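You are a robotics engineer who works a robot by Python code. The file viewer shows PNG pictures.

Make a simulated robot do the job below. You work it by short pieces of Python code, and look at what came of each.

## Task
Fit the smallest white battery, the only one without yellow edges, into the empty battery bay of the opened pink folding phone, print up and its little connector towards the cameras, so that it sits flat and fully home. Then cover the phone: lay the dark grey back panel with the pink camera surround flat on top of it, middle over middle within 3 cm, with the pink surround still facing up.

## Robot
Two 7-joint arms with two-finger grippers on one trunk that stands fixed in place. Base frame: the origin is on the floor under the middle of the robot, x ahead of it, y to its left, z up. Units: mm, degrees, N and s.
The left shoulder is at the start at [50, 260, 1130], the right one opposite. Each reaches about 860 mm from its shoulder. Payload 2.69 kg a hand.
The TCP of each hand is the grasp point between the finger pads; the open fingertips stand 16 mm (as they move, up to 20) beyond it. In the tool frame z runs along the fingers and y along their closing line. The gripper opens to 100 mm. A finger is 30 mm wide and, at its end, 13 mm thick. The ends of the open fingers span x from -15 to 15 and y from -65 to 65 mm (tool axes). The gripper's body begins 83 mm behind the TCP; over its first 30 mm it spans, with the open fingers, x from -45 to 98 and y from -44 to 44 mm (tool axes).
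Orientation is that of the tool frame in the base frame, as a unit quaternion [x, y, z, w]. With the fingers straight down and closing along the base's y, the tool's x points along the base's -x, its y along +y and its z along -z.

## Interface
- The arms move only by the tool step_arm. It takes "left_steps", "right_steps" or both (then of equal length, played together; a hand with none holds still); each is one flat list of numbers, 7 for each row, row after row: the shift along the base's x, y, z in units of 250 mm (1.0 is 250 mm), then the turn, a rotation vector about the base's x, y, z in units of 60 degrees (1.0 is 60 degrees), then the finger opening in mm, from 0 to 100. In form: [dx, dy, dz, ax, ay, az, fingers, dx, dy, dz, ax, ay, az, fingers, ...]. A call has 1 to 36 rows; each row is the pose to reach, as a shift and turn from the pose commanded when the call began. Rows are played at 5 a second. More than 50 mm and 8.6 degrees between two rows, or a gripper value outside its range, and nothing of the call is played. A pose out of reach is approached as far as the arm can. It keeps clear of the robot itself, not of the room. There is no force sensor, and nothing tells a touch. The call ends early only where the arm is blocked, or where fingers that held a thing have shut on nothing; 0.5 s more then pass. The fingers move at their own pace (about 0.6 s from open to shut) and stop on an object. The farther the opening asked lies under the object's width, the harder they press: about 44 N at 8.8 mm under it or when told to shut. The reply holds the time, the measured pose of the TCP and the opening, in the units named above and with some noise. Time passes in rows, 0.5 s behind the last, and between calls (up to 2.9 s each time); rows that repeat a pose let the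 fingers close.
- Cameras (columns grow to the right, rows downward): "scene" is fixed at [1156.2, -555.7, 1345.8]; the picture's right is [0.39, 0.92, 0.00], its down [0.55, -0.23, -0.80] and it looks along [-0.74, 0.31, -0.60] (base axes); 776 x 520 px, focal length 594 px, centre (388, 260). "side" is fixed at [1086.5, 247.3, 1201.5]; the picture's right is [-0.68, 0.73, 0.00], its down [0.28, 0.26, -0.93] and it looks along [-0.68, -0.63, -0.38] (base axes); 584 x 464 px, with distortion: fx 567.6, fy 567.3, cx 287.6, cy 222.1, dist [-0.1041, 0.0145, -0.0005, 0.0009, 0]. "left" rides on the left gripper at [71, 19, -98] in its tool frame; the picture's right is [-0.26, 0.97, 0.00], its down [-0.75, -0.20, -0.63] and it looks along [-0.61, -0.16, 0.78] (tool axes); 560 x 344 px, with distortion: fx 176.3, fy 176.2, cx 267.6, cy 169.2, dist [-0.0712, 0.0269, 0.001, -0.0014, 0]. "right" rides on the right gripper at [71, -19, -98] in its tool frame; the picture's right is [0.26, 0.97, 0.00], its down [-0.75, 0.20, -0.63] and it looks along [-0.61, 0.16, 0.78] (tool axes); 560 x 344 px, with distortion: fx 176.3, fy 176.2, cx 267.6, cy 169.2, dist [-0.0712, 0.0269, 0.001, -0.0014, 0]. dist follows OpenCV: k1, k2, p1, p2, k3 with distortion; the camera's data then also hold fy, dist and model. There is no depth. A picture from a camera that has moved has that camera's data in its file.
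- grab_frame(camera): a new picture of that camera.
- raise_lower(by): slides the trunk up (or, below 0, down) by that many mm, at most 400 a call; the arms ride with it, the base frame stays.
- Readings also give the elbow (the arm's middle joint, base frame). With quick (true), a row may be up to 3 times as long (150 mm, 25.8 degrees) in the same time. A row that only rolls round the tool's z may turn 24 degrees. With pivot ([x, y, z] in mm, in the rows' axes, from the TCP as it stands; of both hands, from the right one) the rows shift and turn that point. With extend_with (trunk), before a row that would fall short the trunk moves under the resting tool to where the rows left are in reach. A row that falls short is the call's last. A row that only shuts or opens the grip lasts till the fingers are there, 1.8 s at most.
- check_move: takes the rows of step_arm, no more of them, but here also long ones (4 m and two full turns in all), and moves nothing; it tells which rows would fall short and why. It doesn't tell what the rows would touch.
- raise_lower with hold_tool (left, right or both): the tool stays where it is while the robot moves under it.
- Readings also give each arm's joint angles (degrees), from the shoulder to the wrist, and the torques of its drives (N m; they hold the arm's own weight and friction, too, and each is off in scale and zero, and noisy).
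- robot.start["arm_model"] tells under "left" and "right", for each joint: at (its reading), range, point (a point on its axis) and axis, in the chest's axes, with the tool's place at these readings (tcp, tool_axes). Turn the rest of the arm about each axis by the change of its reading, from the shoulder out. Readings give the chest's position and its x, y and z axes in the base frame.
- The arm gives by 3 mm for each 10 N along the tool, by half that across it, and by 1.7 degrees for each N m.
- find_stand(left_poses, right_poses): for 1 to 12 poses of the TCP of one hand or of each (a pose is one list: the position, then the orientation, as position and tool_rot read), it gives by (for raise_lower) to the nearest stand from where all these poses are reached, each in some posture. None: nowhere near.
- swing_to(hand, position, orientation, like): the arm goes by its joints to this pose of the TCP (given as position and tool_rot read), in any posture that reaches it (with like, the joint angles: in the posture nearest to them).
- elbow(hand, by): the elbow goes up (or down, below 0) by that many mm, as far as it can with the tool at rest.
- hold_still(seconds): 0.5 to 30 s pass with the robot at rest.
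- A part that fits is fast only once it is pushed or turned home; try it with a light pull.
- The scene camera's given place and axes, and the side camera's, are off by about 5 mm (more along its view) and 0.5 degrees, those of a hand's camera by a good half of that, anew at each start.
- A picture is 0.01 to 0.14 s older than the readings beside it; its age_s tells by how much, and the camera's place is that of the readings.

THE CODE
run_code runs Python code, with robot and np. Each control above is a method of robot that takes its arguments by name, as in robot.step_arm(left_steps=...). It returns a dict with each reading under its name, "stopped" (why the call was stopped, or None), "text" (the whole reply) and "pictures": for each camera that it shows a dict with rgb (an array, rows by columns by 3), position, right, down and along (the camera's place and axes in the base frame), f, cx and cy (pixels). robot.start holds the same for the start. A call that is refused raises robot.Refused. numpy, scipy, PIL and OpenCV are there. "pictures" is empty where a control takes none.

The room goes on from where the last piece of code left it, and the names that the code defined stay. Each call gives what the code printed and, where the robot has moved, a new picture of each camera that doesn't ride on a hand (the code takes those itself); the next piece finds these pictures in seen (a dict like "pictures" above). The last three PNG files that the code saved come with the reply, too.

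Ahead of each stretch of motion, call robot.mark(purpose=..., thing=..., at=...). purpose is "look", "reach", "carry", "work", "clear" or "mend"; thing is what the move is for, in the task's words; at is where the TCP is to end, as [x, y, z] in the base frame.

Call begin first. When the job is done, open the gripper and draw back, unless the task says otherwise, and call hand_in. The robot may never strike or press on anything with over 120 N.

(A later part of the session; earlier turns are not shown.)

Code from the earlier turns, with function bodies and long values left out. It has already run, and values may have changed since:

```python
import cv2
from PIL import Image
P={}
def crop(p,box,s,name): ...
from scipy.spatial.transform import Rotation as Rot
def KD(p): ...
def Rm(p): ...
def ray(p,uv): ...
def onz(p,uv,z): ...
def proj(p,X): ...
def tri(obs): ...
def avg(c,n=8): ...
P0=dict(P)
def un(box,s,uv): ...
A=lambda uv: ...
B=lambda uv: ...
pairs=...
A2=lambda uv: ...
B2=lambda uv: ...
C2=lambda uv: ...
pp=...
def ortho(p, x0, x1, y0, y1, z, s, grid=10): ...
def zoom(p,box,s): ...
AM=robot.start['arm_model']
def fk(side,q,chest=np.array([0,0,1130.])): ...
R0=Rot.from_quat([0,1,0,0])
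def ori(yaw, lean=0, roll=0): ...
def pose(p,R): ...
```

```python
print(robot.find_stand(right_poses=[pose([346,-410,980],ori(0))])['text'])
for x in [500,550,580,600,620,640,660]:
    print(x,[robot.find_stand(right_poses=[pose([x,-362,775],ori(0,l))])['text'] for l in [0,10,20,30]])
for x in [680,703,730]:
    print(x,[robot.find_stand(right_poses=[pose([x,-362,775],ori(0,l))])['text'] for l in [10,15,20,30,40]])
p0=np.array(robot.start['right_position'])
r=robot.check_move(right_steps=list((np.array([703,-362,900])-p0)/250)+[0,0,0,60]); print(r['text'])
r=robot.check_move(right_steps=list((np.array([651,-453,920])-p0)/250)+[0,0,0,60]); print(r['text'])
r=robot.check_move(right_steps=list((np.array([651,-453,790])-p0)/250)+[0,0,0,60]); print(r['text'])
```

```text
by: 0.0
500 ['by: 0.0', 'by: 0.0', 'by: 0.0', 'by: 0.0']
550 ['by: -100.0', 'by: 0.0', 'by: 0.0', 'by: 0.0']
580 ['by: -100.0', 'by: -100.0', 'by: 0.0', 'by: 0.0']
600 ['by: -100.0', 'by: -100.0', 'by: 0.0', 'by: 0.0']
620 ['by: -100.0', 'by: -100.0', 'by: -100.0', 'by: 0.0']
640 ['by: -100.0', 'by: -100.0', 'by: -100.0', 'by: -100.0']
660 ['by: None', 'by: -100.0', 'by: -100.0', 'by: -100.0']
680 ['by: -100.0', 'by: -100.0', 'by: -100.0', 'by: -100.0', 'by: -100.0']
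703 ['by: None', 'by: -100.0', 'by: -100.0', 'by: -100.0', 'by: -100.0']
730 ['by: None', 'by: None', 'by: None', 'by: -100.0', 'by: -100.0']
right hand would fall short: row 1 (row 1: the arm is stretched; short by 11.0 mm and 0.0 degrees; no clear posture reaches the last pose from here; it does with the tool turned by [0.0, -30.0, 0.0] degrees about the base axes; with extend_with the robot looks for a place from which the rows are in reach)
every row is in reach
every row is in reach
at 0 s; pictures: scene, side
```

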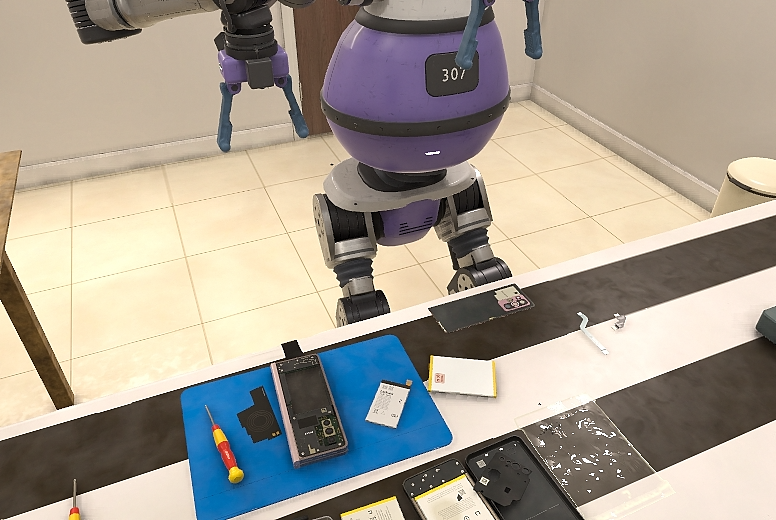

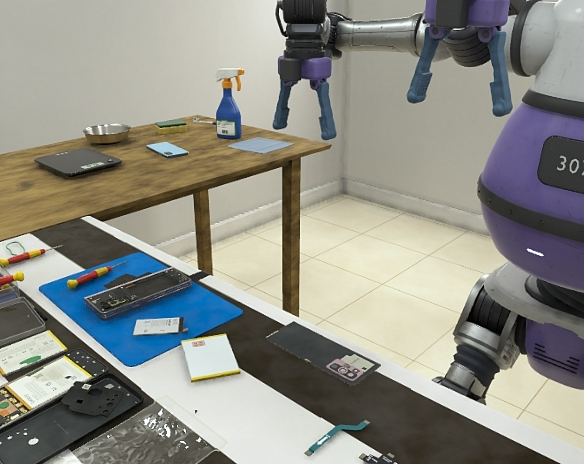

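```python
from scipy.spatial.transform import Slerp
from scipy.interpolate import CubicSpline, PchipInterpolator
CMD={'right':[np.array([346.3,-410.8,979.6]),ori(0),100.],'left':[np.array([438.1,-78.8,1081.6]),ori(0),100.]}
LOG=[]
def rows_of(hand,poses):
    p0,r0,_=CMD[hand]; out=[]
    for p,r,w in poses:
        out+=list((np.array(p)-p0)/250)+list((r*r0.inv()).as_rotvec(degrees=True)/60)+[w]
    return [float(v) for v in out]
def ypr(q):
    R=Rot.from_quat(q) if not isinstance(q,Rot) else q
    e=(R*R0.inv()).as_euler('ZYX',degrees=True); return np.array([e[0],-e[1],-e[2]])
def show(r,hand='right'):
    print('t',r['time_s'],'stopped',r['stopped'],'pos',r[hand+'_position'],'ypr',ypr(r[hand+'_tool_rot']),'w',r[hand+'_width'])
    print('  q',r[hand+'_joint angles'],'tau',r[hand+'_joint torques'],'elbow',r[hand+'_elbow'],'chest',r['chest position'])
def play(hand,poses,**kw):
    r=robot.step_arm(**{hand+'_steps':rows_of(hand,poses)},**kw)
    CMD[hand]=[np.array(poses[-1][0],float),poses[-1][1],poses[-1][2]]
    LOG.append(r); show(r,hand); print('  cmd',CMD[hand][0],ypr(CMD[hand][1]))
    if r['stopped']: print(r['text'])
    return r
def check(hand,poses): return robot.check_move(**{hand+'_steps':rows_of(hand,poses)})['text']
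def path(keys,n,ts=None,ease=.5):
    # keys: rows of x,y,z,yaw,lean,roll,width
    keys=np.array(keys,float); ts=np.linspace(0,1,len(keys)) if ts is None else np.array(ts,float)
    f=PchipInterpolator(ts,keys); t=np.arange(1,n+1)/n; s=t-ease*np.sin(2*np.pi*t)/(2*np.pi)
    return [(k[:3],ori(*k[3:6]),float(np.clip(k[6],0,100))) for k in f(s)]
print(ypr(ori(140,-7,2)))
robot.mark(purpose='reach',thing='smallest white battery',at=[702,-361,775])
r=robot.raise_lower(by=-135); print(r['text'])
```

```text
[140.  -7.   2.]
time_s: 2.3
left_position: [438.4, -79.3, 948.8]
left_tool_rot: [0.0, 1.0, 0.0, 0.0]
left_width: 99.9
left_joint angles: [108.7, -2.1, -85.8, 75.5, -72.7, 97.9, -100.6]
left_joint torques: [14.74, 4.04, 7.12, -0.7, -0.41, -0.12, 0.3]
left_elbow: [359.7, 230.9, 1100.9]
right_position: [346.0, -411.6, 844.3]
right_tool_rot: [-0.001, 1.0, 0.0, 0.0]
right_width: 100.0
right_joint angles: [36.4, 84.0, -23.3, 124.7, 93.6, -103.6, 38.1]
right_joint torques: [5.84, 10.4, 6.35, 0.15, -0.1, 0.07, -0.02]
right_elbow: [87.1, -585.0, 974.0]
trunk travel left (down, up): [-53.0, 269.0]
chest position: [-1.2, 0.2, 996.0]
chest axes: [[1.0, 0.0, 0.0001], [0.0, 1.0, -0.0001], [-0.0001, 0.0001, 1.0]]
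at 2 s; pictures: scene, side
```

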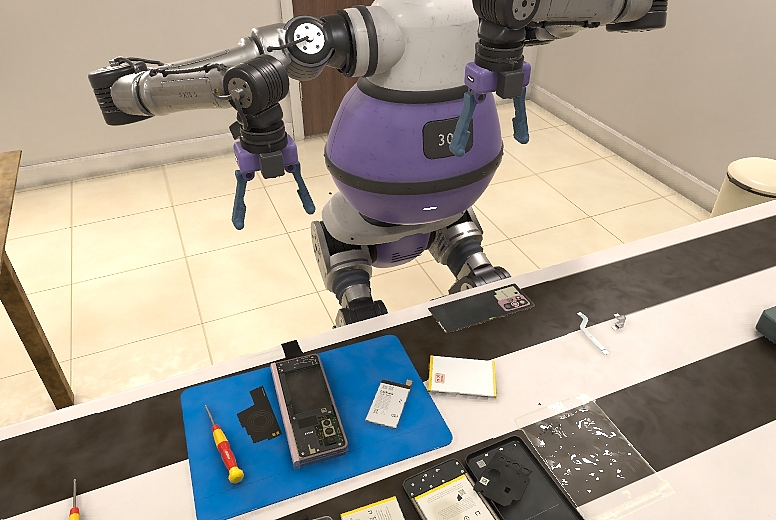

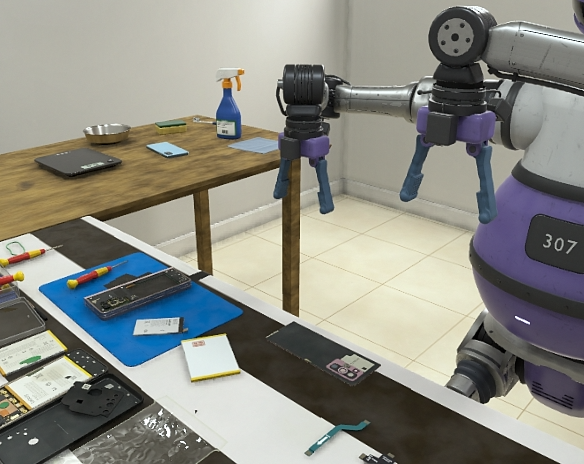

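```python
S={}
def snap(name,cams=('scene','side','left','right'),n=6):
    d={};rs=[]
    for c in cams:
        rr=[robot.grab_frame(camera=c) for i in range(n)]; rs+=rr
        ps=[r['pictures'][c] for r in rr]
        p=dict(ps[-1]); p['rgb']=np.mean([q['rgb'].astype(float) for q in ps],0).round().astype(np.uint8)
        for k in ['position','right','down','along']: p[k]=np.mean([q[k] for q in ps],0)
        d[c]=p
    for h in ['left','right']:
        if h+'_position' in rs[0]:
            d[h+'_p']=np.mean([r[h+'_position'] for r in rs],0)
            d[h+'_R']=Rot.from_quat([r[h+'_tool_rot'] for r in rs]).mean()
            d[h+'_w']=np.mean([r[h+'_width'] for r in rs])
            d[h+'_q']=np.mean([r[h+'_joint angles'] for r in rs],0)
            d[h+'_tau']=np.mean([r[h+'_joint torques'] for r in rs],0)
    S[name]=d; return d
d=snap('s1'); print([k for k in d]); print(robot.grab_frame(camera='right')['text'])
CMD['right'][0]=np.array([346.3,-410.8,844.6]); CMD['left'][0]=np.array([438.1,-78.8,946.6])
ps=path([[346.3,-410.8,844.6,0,0,0,100],[630,-405,825,70,0,0,80]],12,ease=.4)
ps2=path([[630,-405,825,70,0,0,80],[696,-357,815,140.6,-5,0,58]],12,ease=.4)
t=check('right',ps+ps2+[([696,-357,774],ori(140.6,-5),58)]); print(t)
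if 'every row' in t:
    play('right',ps); d=snap('s2')
    Image.fromarray(zoom(d['right'],(0,0,560,344),2.5)).save('a.png')
```

```text
['scene', 'side', 'left', 'right']
taken
every row is in reach
t 5.4 stopped None pos [629.4, -405.7, 826.3] ypr [69.96 -0.19 -0.13] w 79.2
  q [81.3, 37.7, -62.4, 53.0, 70.6, -103.5, -58.7] tau [16.85, 1.91, 5.71, 2.84, -0.05, 0.1, 0.1] elbow [320.3, -450.2, 965.7] chest [0.4, -0.3, 995.4]
  cmd [ 630. -405.  825.] [70. -0. -0.]
at 5 s; pictures: scene, side, a.png
```

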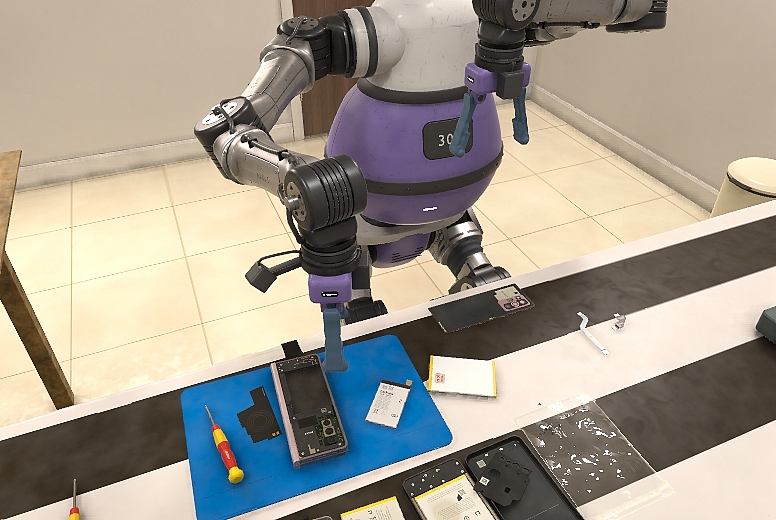

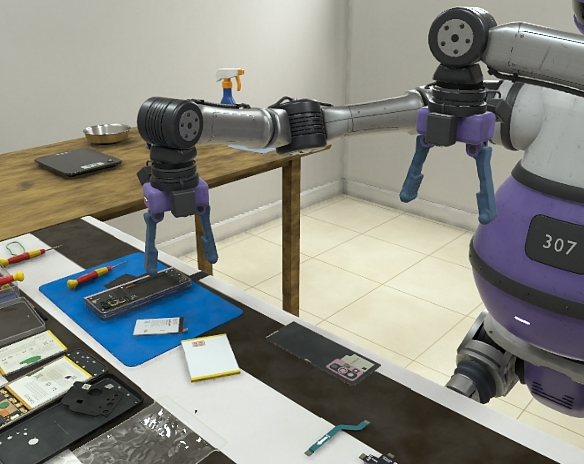

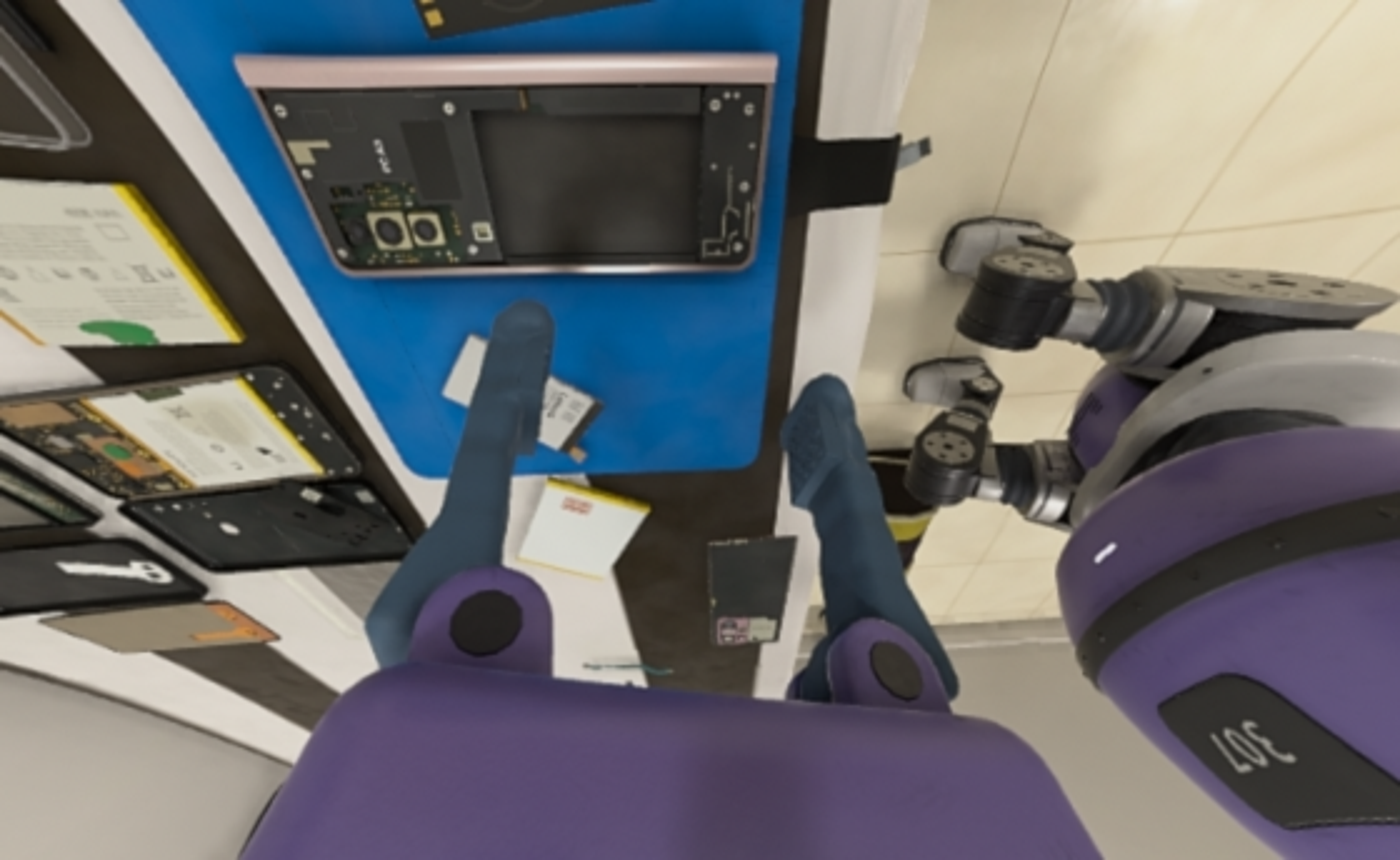

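```python
def gam(im,g=.6): return (255*(im/255.)**g).astype(np.uint8)
S['s2']['right']=avg('right',16)
Image.fromarray(gam(ortho(S['s2']['right'],570,770,-510,-310,770,6))).save('a.png')
Image.fromarray(gam(zoom(S['s2']['right'],(85,10,325,130),6))).save('b.png')
Image.fromarray(np.hstack([zoom(S['s2']['scene'],(295,280,375,390),8),zoom(S['s2']['side'],(130,180,230,290),8)])).save('c.png')
```

```text
at 5 s; pictures: a.png, b.png, c.png
```

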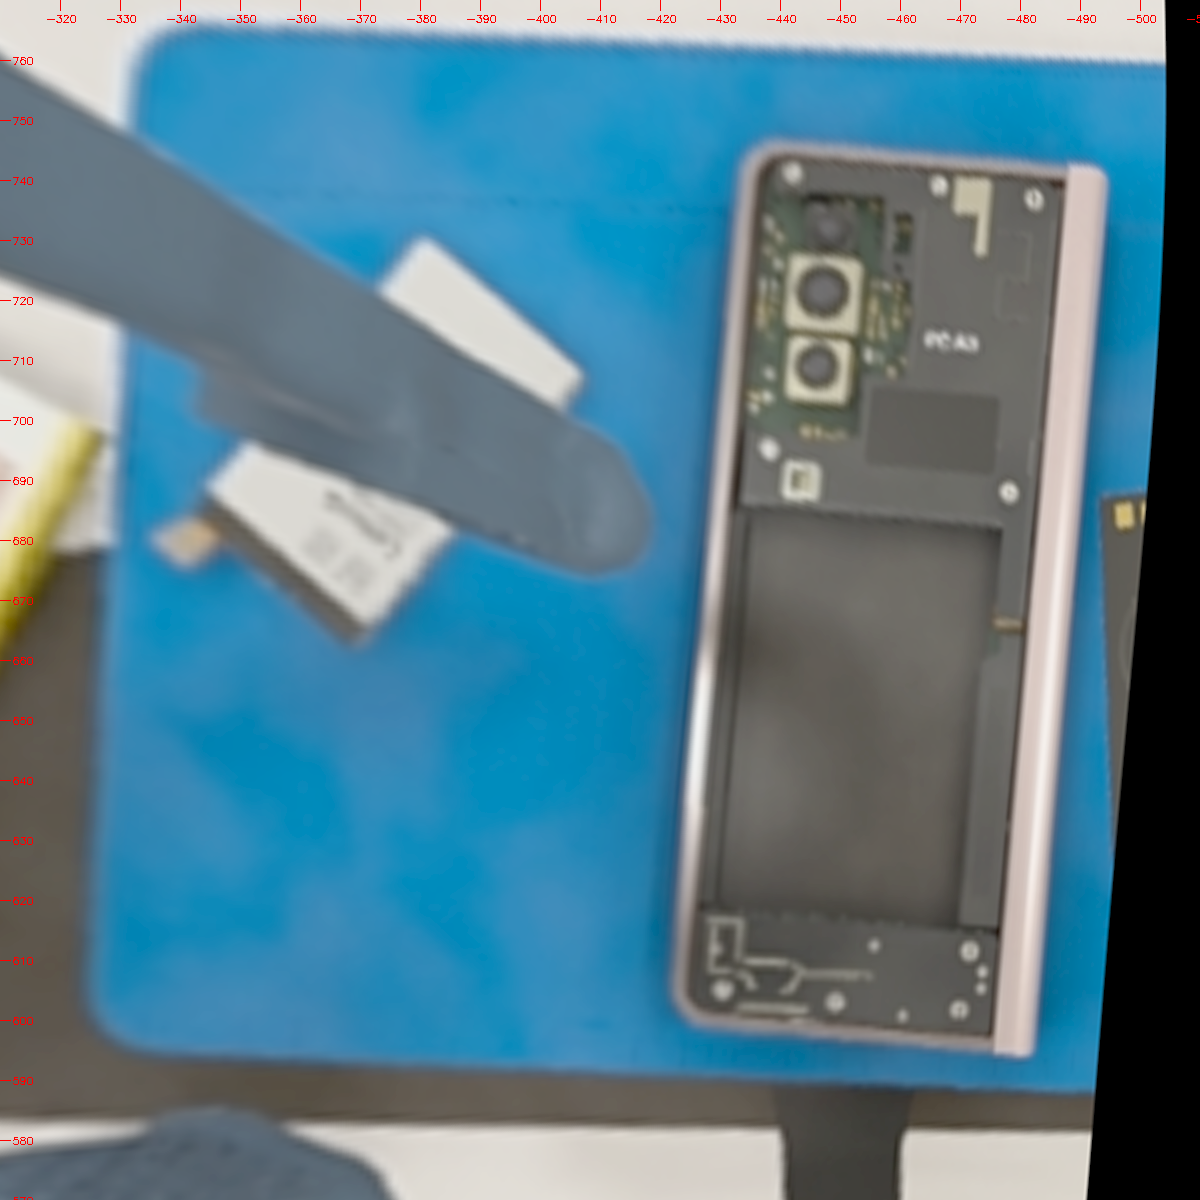

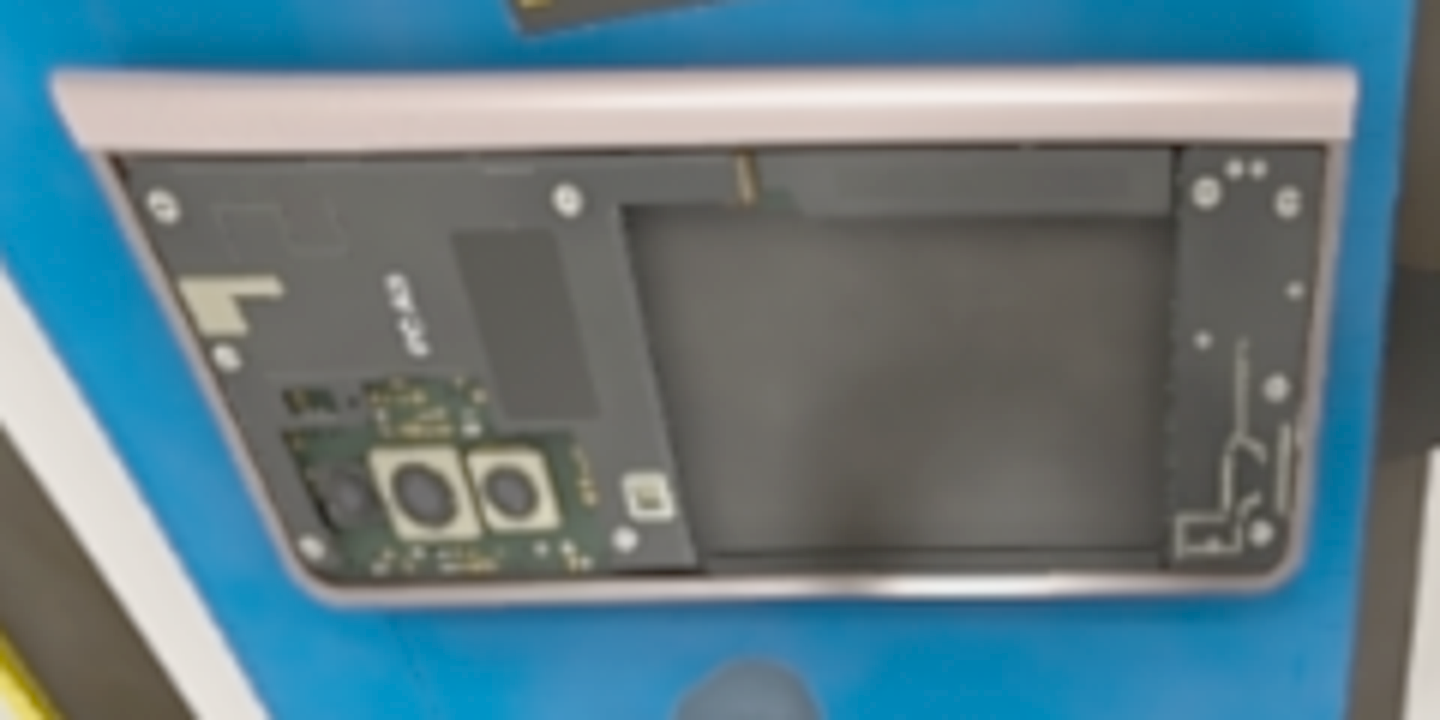

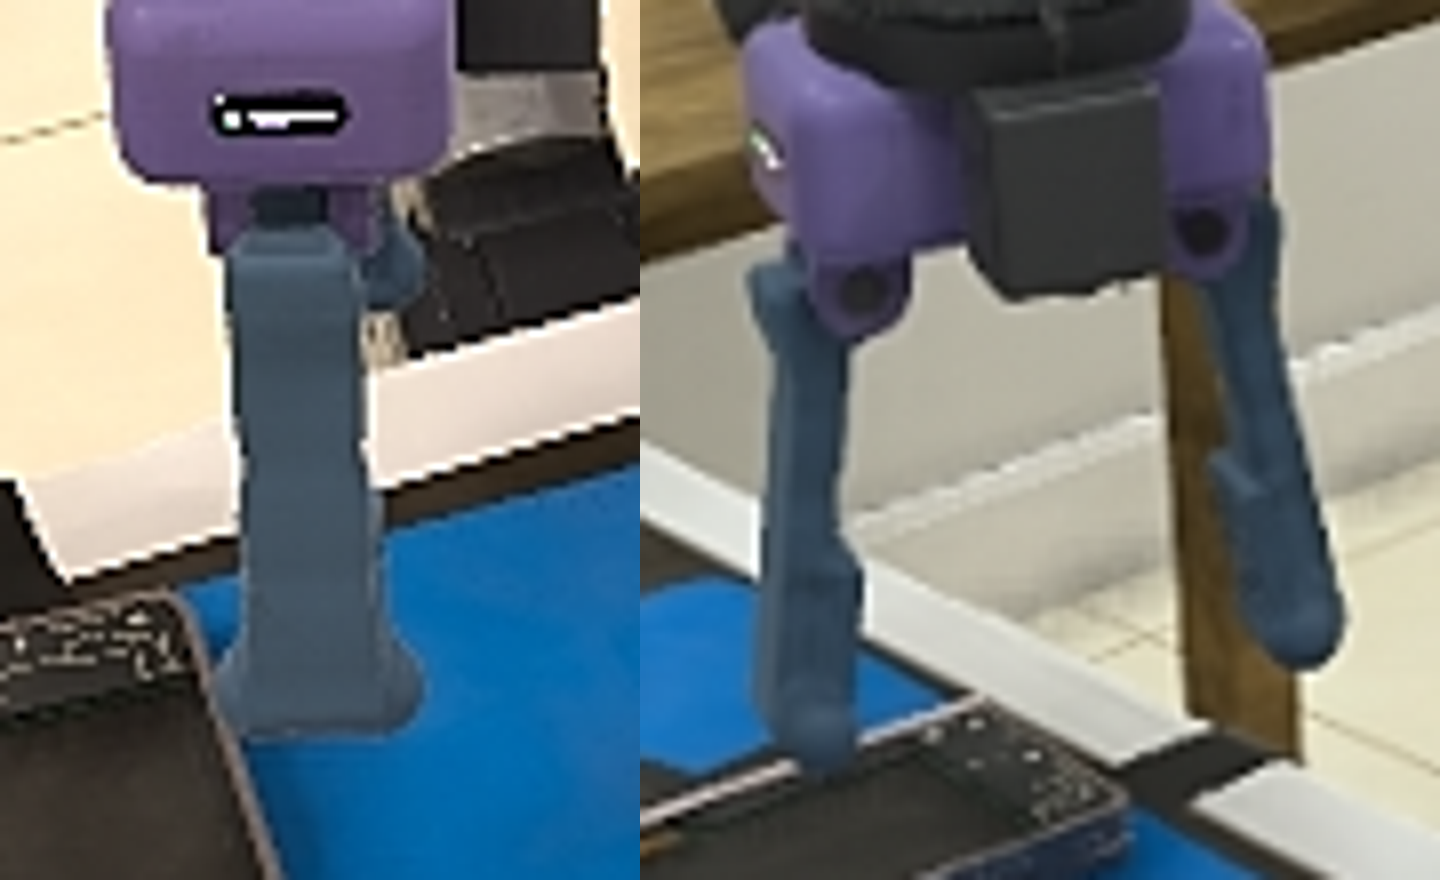

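```python
S['s2']['r']=LOG[-1]
ps2=path([[630,-405,825,70,0,0,80],[698,-358,800,140.6,-5,0,58]],13,ease=.4)
t=check('right',ps2); print(t)
if 'every row' in t:
    play('right',ps2); d=snap('s3',n=10); d['r']=LOG[-1]
    Image.fromarray(zoom(d['right'],(0,0,560,344),2.5)).save('a.png')
    Image.fromarray(gam(ortho(d['right'],570,770,-510,-310,763,6))).save('b.png')
```

```text
every row is in reach
t 8.6 stopped None pos [699.2, -359.6, 800.0] ypr [140.59  -4.86   0.04] w 58.8
  q [85.8, 20.4, -67.8, 27.1, 66.3, -92.3, -135.8] tau [19.68, -0.33, 3.09, 2.28, -0.08, 0.19, -0.01] elbow [365.7, -356.1, 981.1] chest [0.3, -0.4, 995.4]
  cmd [ 698. -358.  800.] [140.6  -5.   -0. ]
at 9 s; pictures: scene, side, a.png, b.png
```

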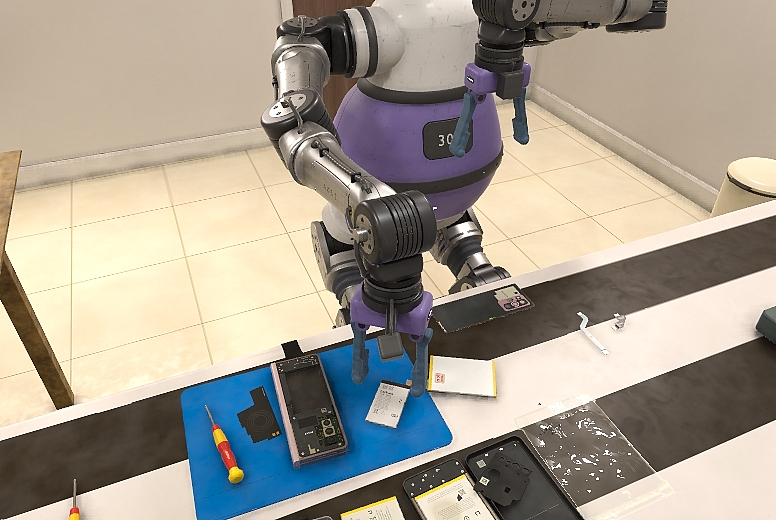

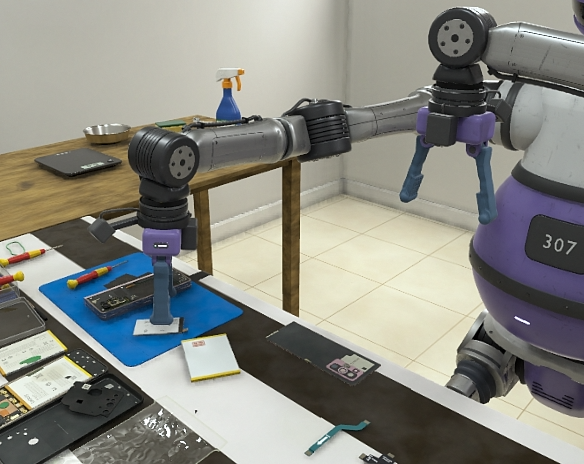

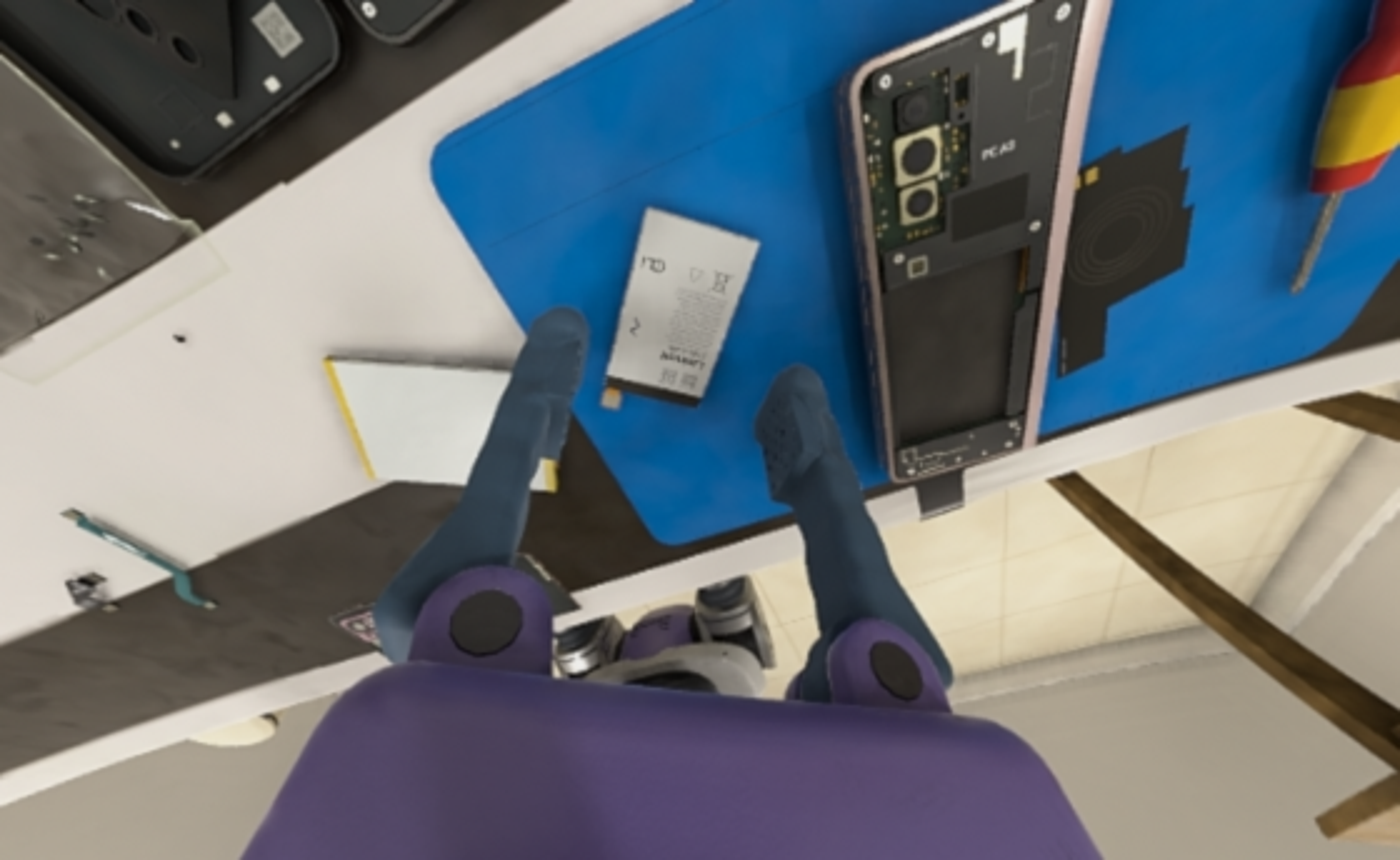

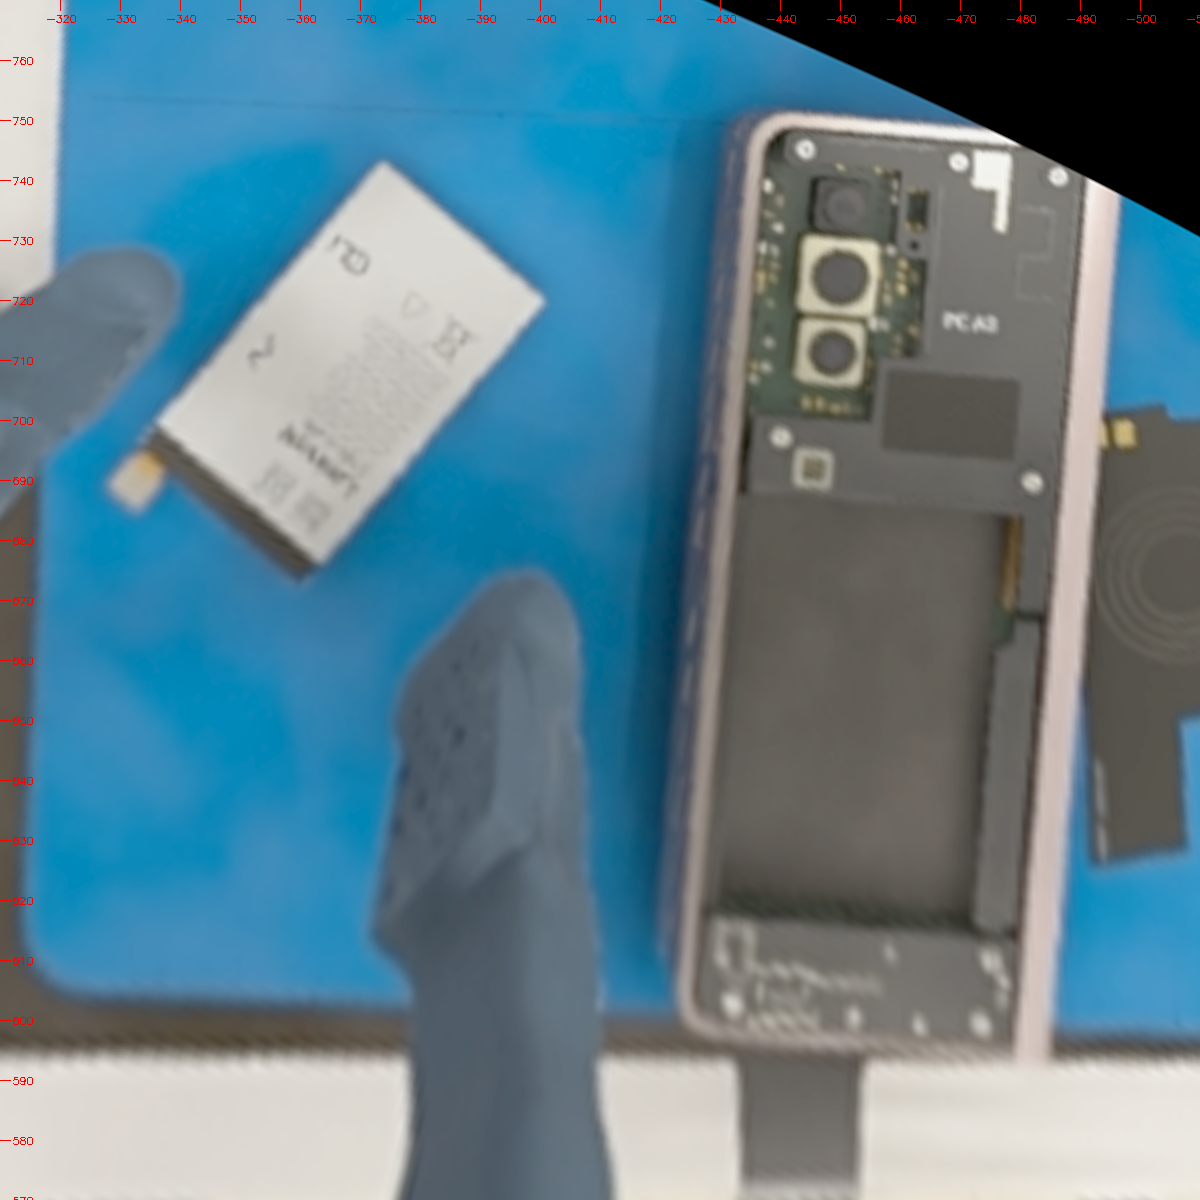

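```python
d=S['s3']
Image.fromarray(np.hstack([zoom(d['scene'],(340,290,440,435),7),zoom(d['side'],(115,215,205,360),7)])).save('a.png')
Image.fromarray(gam(zoom(d['right'],(190,70,350,210),8),.8)).save('b.png')
Image.fromarray(np.vstack([gam(zoom(S['s1']['right'],(190,200,390,280),7),.8),gam(zoom(S['s1']['left'],(130,110,330,210),7),.8)])).save('c.png')
```

```text
at 9 s; pictures: a.png, b.png, c.png
```

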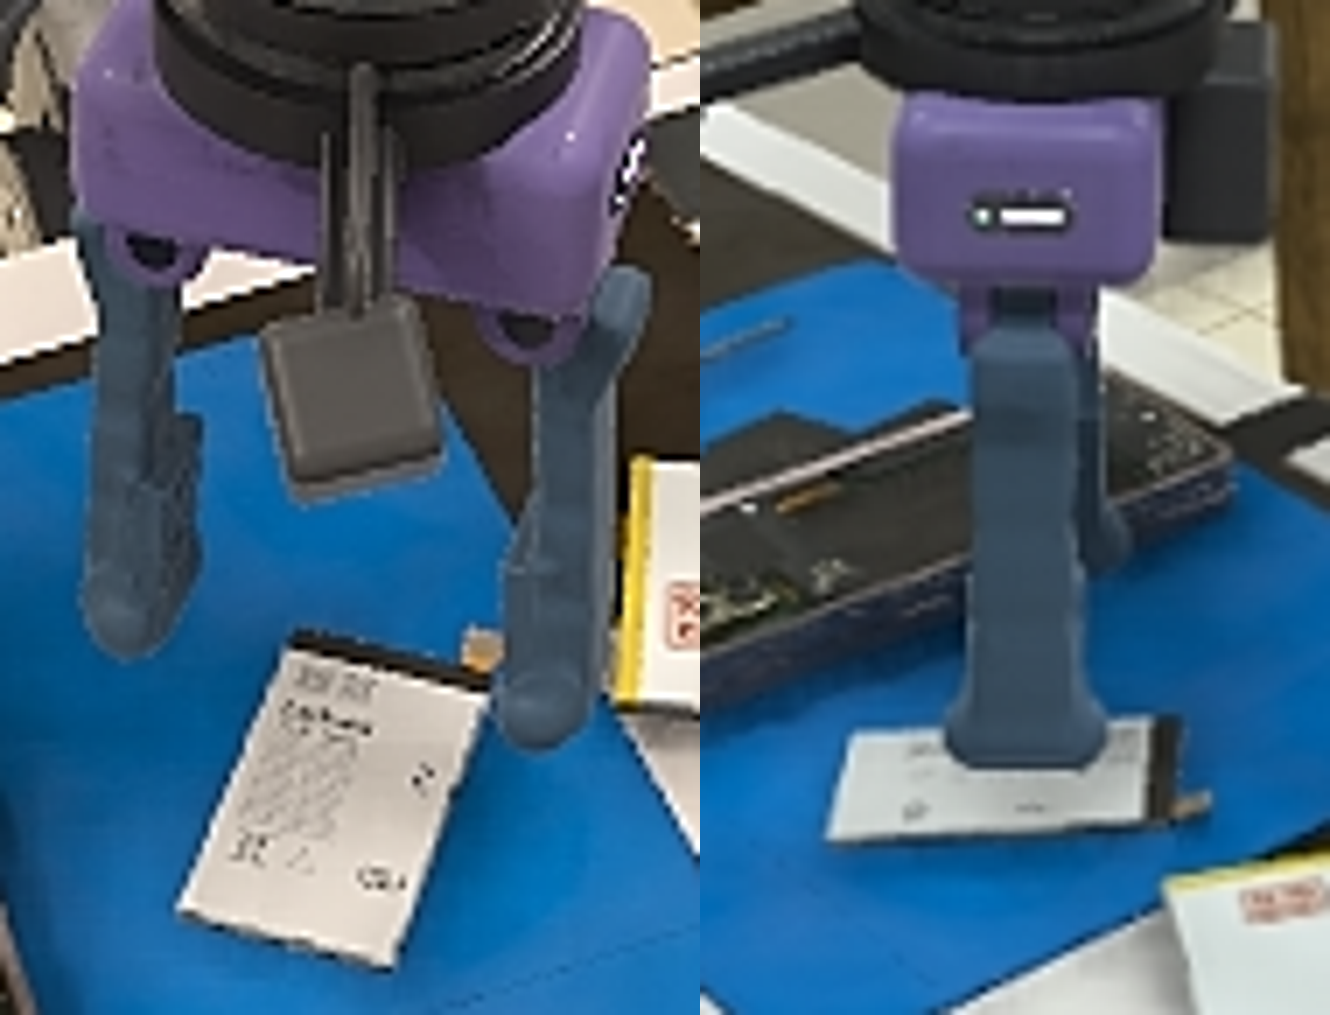

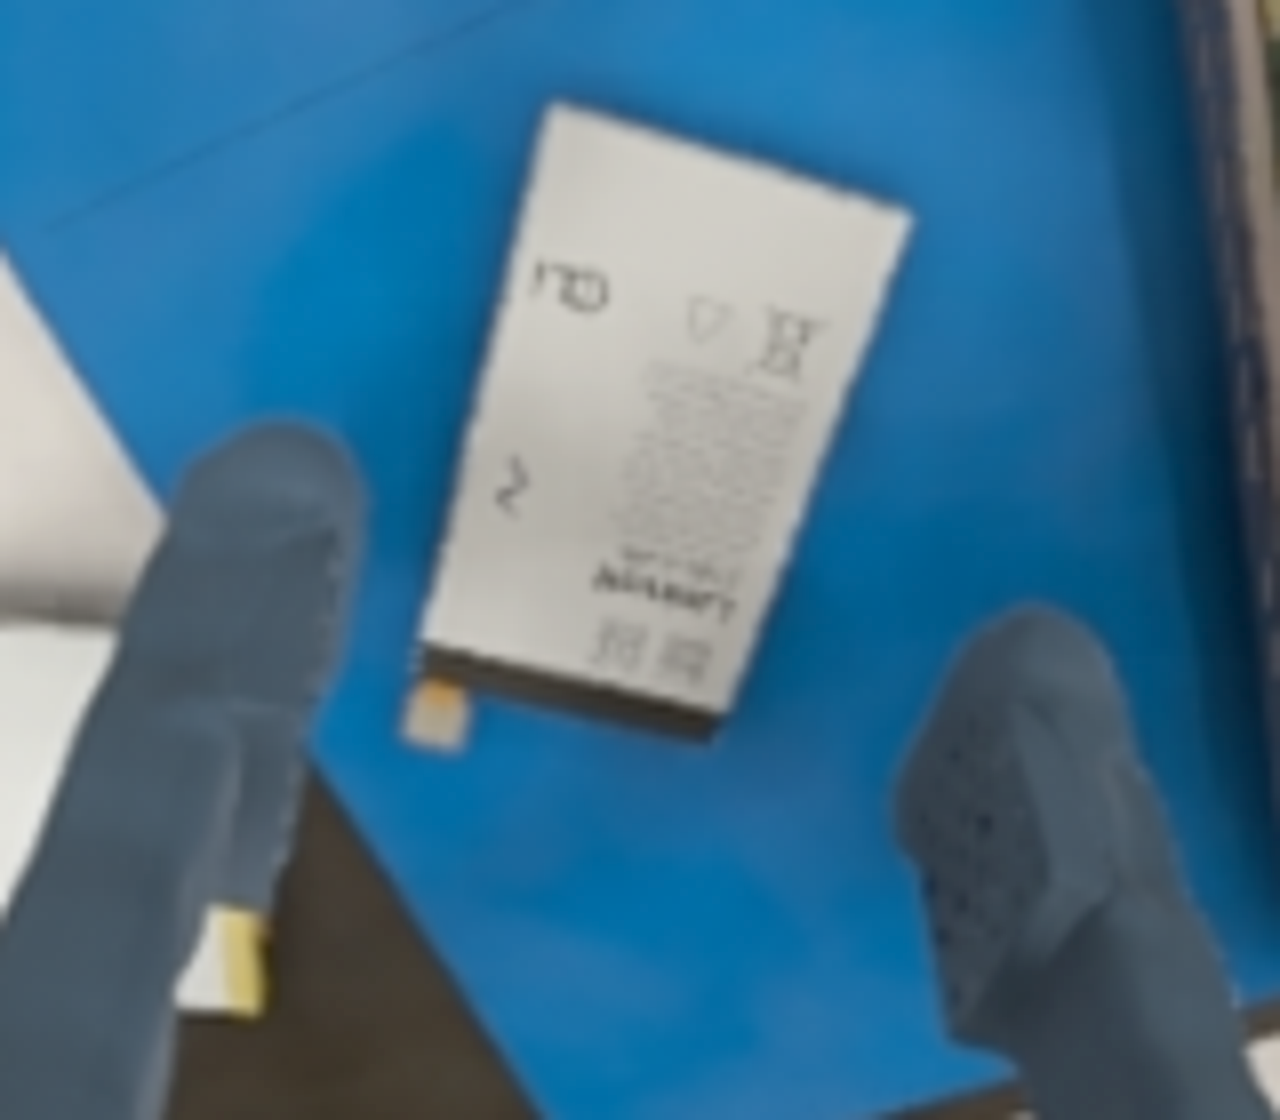

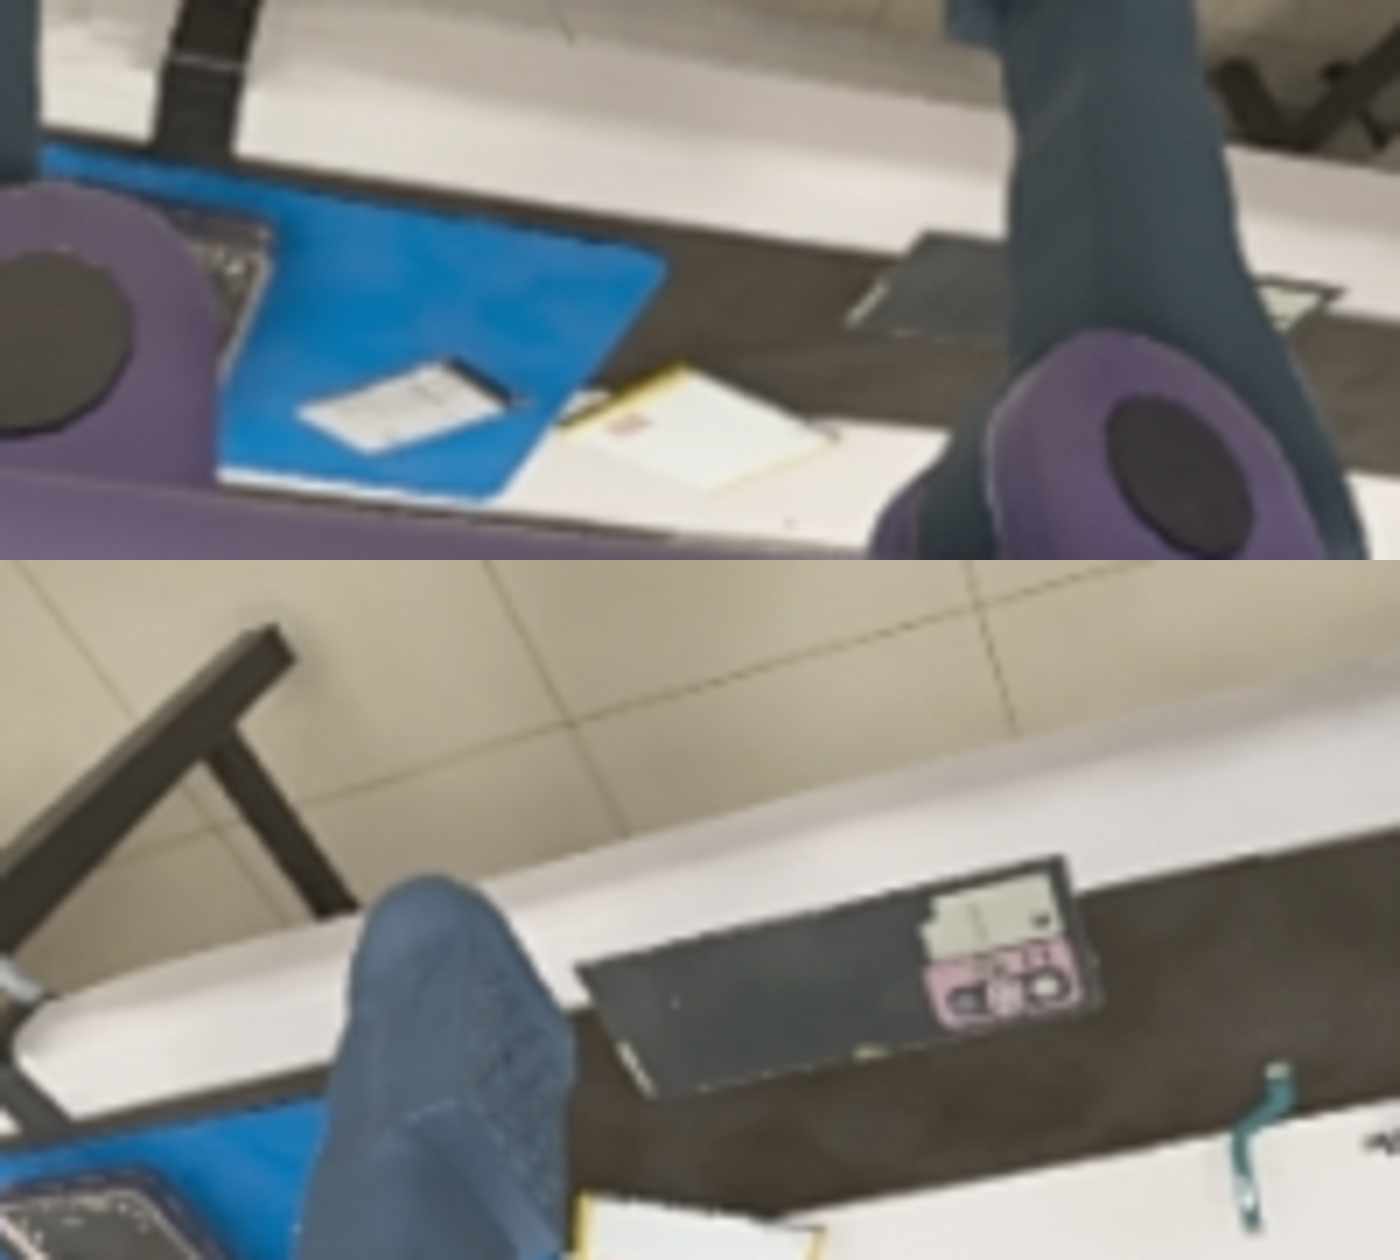

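```python
from scipy.optimize import least_squares
S['s0']=dict(P0); S['s0']['r']=robot.start
for k in ['s0','s2','s3']:
    r=S[k]['r'];p=S[k]['right'];R=Rot.from_quat(r['right_tool_rot'])
    print(k,R.inv().apply(p['position']-r['right_position']),np.round(Rm(p)@R.as_matrix(),4).tolist())
print([robot.grab_frame(camera='right')['pictures']['right']['position'] for i in range(5)])
print([robot.grab_frame(camera='right')['pictures']['right']['along'].tolist() for i in range(5)])
OBS=[] # (snap,cam,name,uv,sigma)
def addz(sn,cam,box,s,pts,off=(0,0),sig=.35):
    for k,uv in pts.items(): OBS.append((sn,cam,k,np.array(un(box,s,(uv[0]-off[0],uv[1]-off[1]))),sig))
def addo(sn,cam,x1,y1,z,s,pts,sig=.35):
    for k,uv in pts.items(): OBS.append((sn,cam,k,proj(S[sn][cam],[x1-(uv[1]+.5)/s,y1-(uv[0]+.5)/s,z])[0],sig))
addz('s2','right',(85,10),6,dict(A=(312,546),B=(163,206),C=(228,357),D=(568,200),E=(625,540),F=(1206,192),G=(1288,202),H=(1275,388),I=(1261,532),sock=(648,496),l1=(425,494),l2=(510,490)),sig=.25)
addo('s2','right',770,-310,770,6,dict(bBR=(424,236),bBL=(586,378),wTR=(205,487),wTL=(366,628)),sig=.4)
addz('s2','right',(0,0),2.5,dict(p1=(797,536),p2=(778,642),y1=(651,507),y2=(549,478)),sig=.7)
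addo('s3','right',770,-310,763,6,dict(A=(805,149),C=(959,161),B=(1058,176),E=(781,437),D=(1032,482),F=(990,961),G=(981,1022),H=(854,1017),I=(733,1003),sock=(813,469),l1=(839,276),l2=(830,353)),sig=.25)
addz('s3','right',(190,70),8,dict(bBR=(551,98),bBL=(916,212),wTR=(420,641),wTL=(724,713),bTL=(712,745),two=(512,487)))
addz('s3','right',(0,0),2.5,dict(scr=(180,338),y3=(324,358)),sig=.6)
addo('s0','scene',770,-410,770,4.5,dict(A=(145,103),C=(260,112),B=(337,122),E=(127,320),D=(316,355),F=(287,718),G=(279,763),H=(183,760),I=(94,751),sock=(152,343),l1=(170,202),l2=(165,258)))
addz('s3','scene',(340,290),7,dict(bBL=(177,908),bBR=(393,962),wTL=(283,648),bTL=(293,628),two=(423,776)))
addz('s0','scene',(250,320),6,dict(wTR=(960,414),y1=(1085,212),y2=(1070,425)),sig=.5)
addo('s0','scene',860,-40,753,2,dict(scr=(294,165),y3=(385,228)),sig=.6)
addz('s0','side',(60,240),6,dict(A=(258,418),B=(186,348),D=(372,285),F=(638,191),G=(672,182),H=(714,207),y1=(995,562),y2=(727,605),y3=(786,842),two=(614,542)),sig=.4)
addz('s3','side',(115,215),7,dict(bBL=(852,732),bBR=(827,840),wTL=(1154,716),wTR=(1144,822),bTL=(1181,716)),off=(700,0),sig=.4)
for k,(a,b,c) in pp.items():
    addz('s0','scene',(410,260),8,{k:a});addz('s0','side',(250,305),8,{k:b});addz('s0','left',(200,100),10,{k:c})
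addz('s1','left',(130,110),7,dict(p1=(573,964),p2=(1063,854),p3=(655,1099),lens=(1048,988),lens2=(965,1002),sq=(1041,919),gold=(870,1052)),off=(0,560))
addz('s1','right',(190,200),7,dict(p1=(924,231),p2=(1349,287),p3=(842,327),bBL=(295,411),bBR=(365,455),wTL=(440,363),wTR=(505,406),y1=(683,364),y2=(556,432),scr=(790,522)),sig=.5)
addz('s0','right',(130,100),5,dict(p1=(903,437),p3=(860,510),bBL=(543,571),bBR=(587,606),wTL=(629,534),wTR=(668,568),y1=(771,537),y2=(698,585),scr=(837,667)),sig=.5)
# gripper pivot discs: names g+x+y
addz('s0','right',(130,100),5,{'gR+-':(323,745),'gR++':(1142,840)},sig=.6)
addz('s0','left',(140,100),5,{'gL+-':(172,910),'gL++':(1094,811)},sig=.6)
addz('s0','scene',(205,40),6,{'gR--':(178,287),'gR-+':(456,246)})
addz('s2','side',(130,180),8,{'gR--':(856,292),'gR-+':(1197,229)},off=(640,0))
addz('s0','side',(400,0),6,{'gL--':(870,184),'gL-+':(1168,205)},off=(660,0))
addz('s3','scene',(340,290),7,{'gR++':(153,250),'gR+-':(526,326)},sig=.6)
Image.fromarray(np.vstack([np.hstack([zoom(S['s1']['scene'],(225,140,325,235),7),zoom(S['s1']['scene'],(440,65,540,160),7)]),np.hstack([zoom(S['s1']['side'],(255,125,355,225),7),zoom(S['s1']['side'],(398,125,498,225),7)])])).save('a.png')
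```

```text
s0 [ 71.44 -20.26 -96.9 ] [[0.2549, 0.967, 0.0002], [-0.7504, 0.198, -0.6306], [-0.6099, 0.1606, 0.7761]]
s2 [ 69.91 -20.27 -96.22] [[0.259, 0.9659, -0.0024], [-0.7512, 0.1998, -0.6292], [-0.6072, 0.1647, 0.7773]]
s3 [ 70.94 -18.46 -97.83] [[0.2575, 0.9663, -0.001], [-0.7498, 0.1991, -0.6309], [-0.6095, 0.1632, 0.7758]]
[array([ 759.1, -385. ,  903.5]), array([ 759.1, -385. ,  903.5]), array([ 759.1, -385. ,  903.5]), array([ 759.1, -385. ,  903.5]), array([ 759.1, -385. ,  903.5])]
[[-0.5218, 0.2181, -0.8248], [-0.5218, 0.2181, -0.8248], [-0.5218, 0.2181, -0.8248], [-0.5218, 0.2181, -0.8248], [-0.5218, 0.2181, -0.8248]]
at 9 s; pictures: a.png
```

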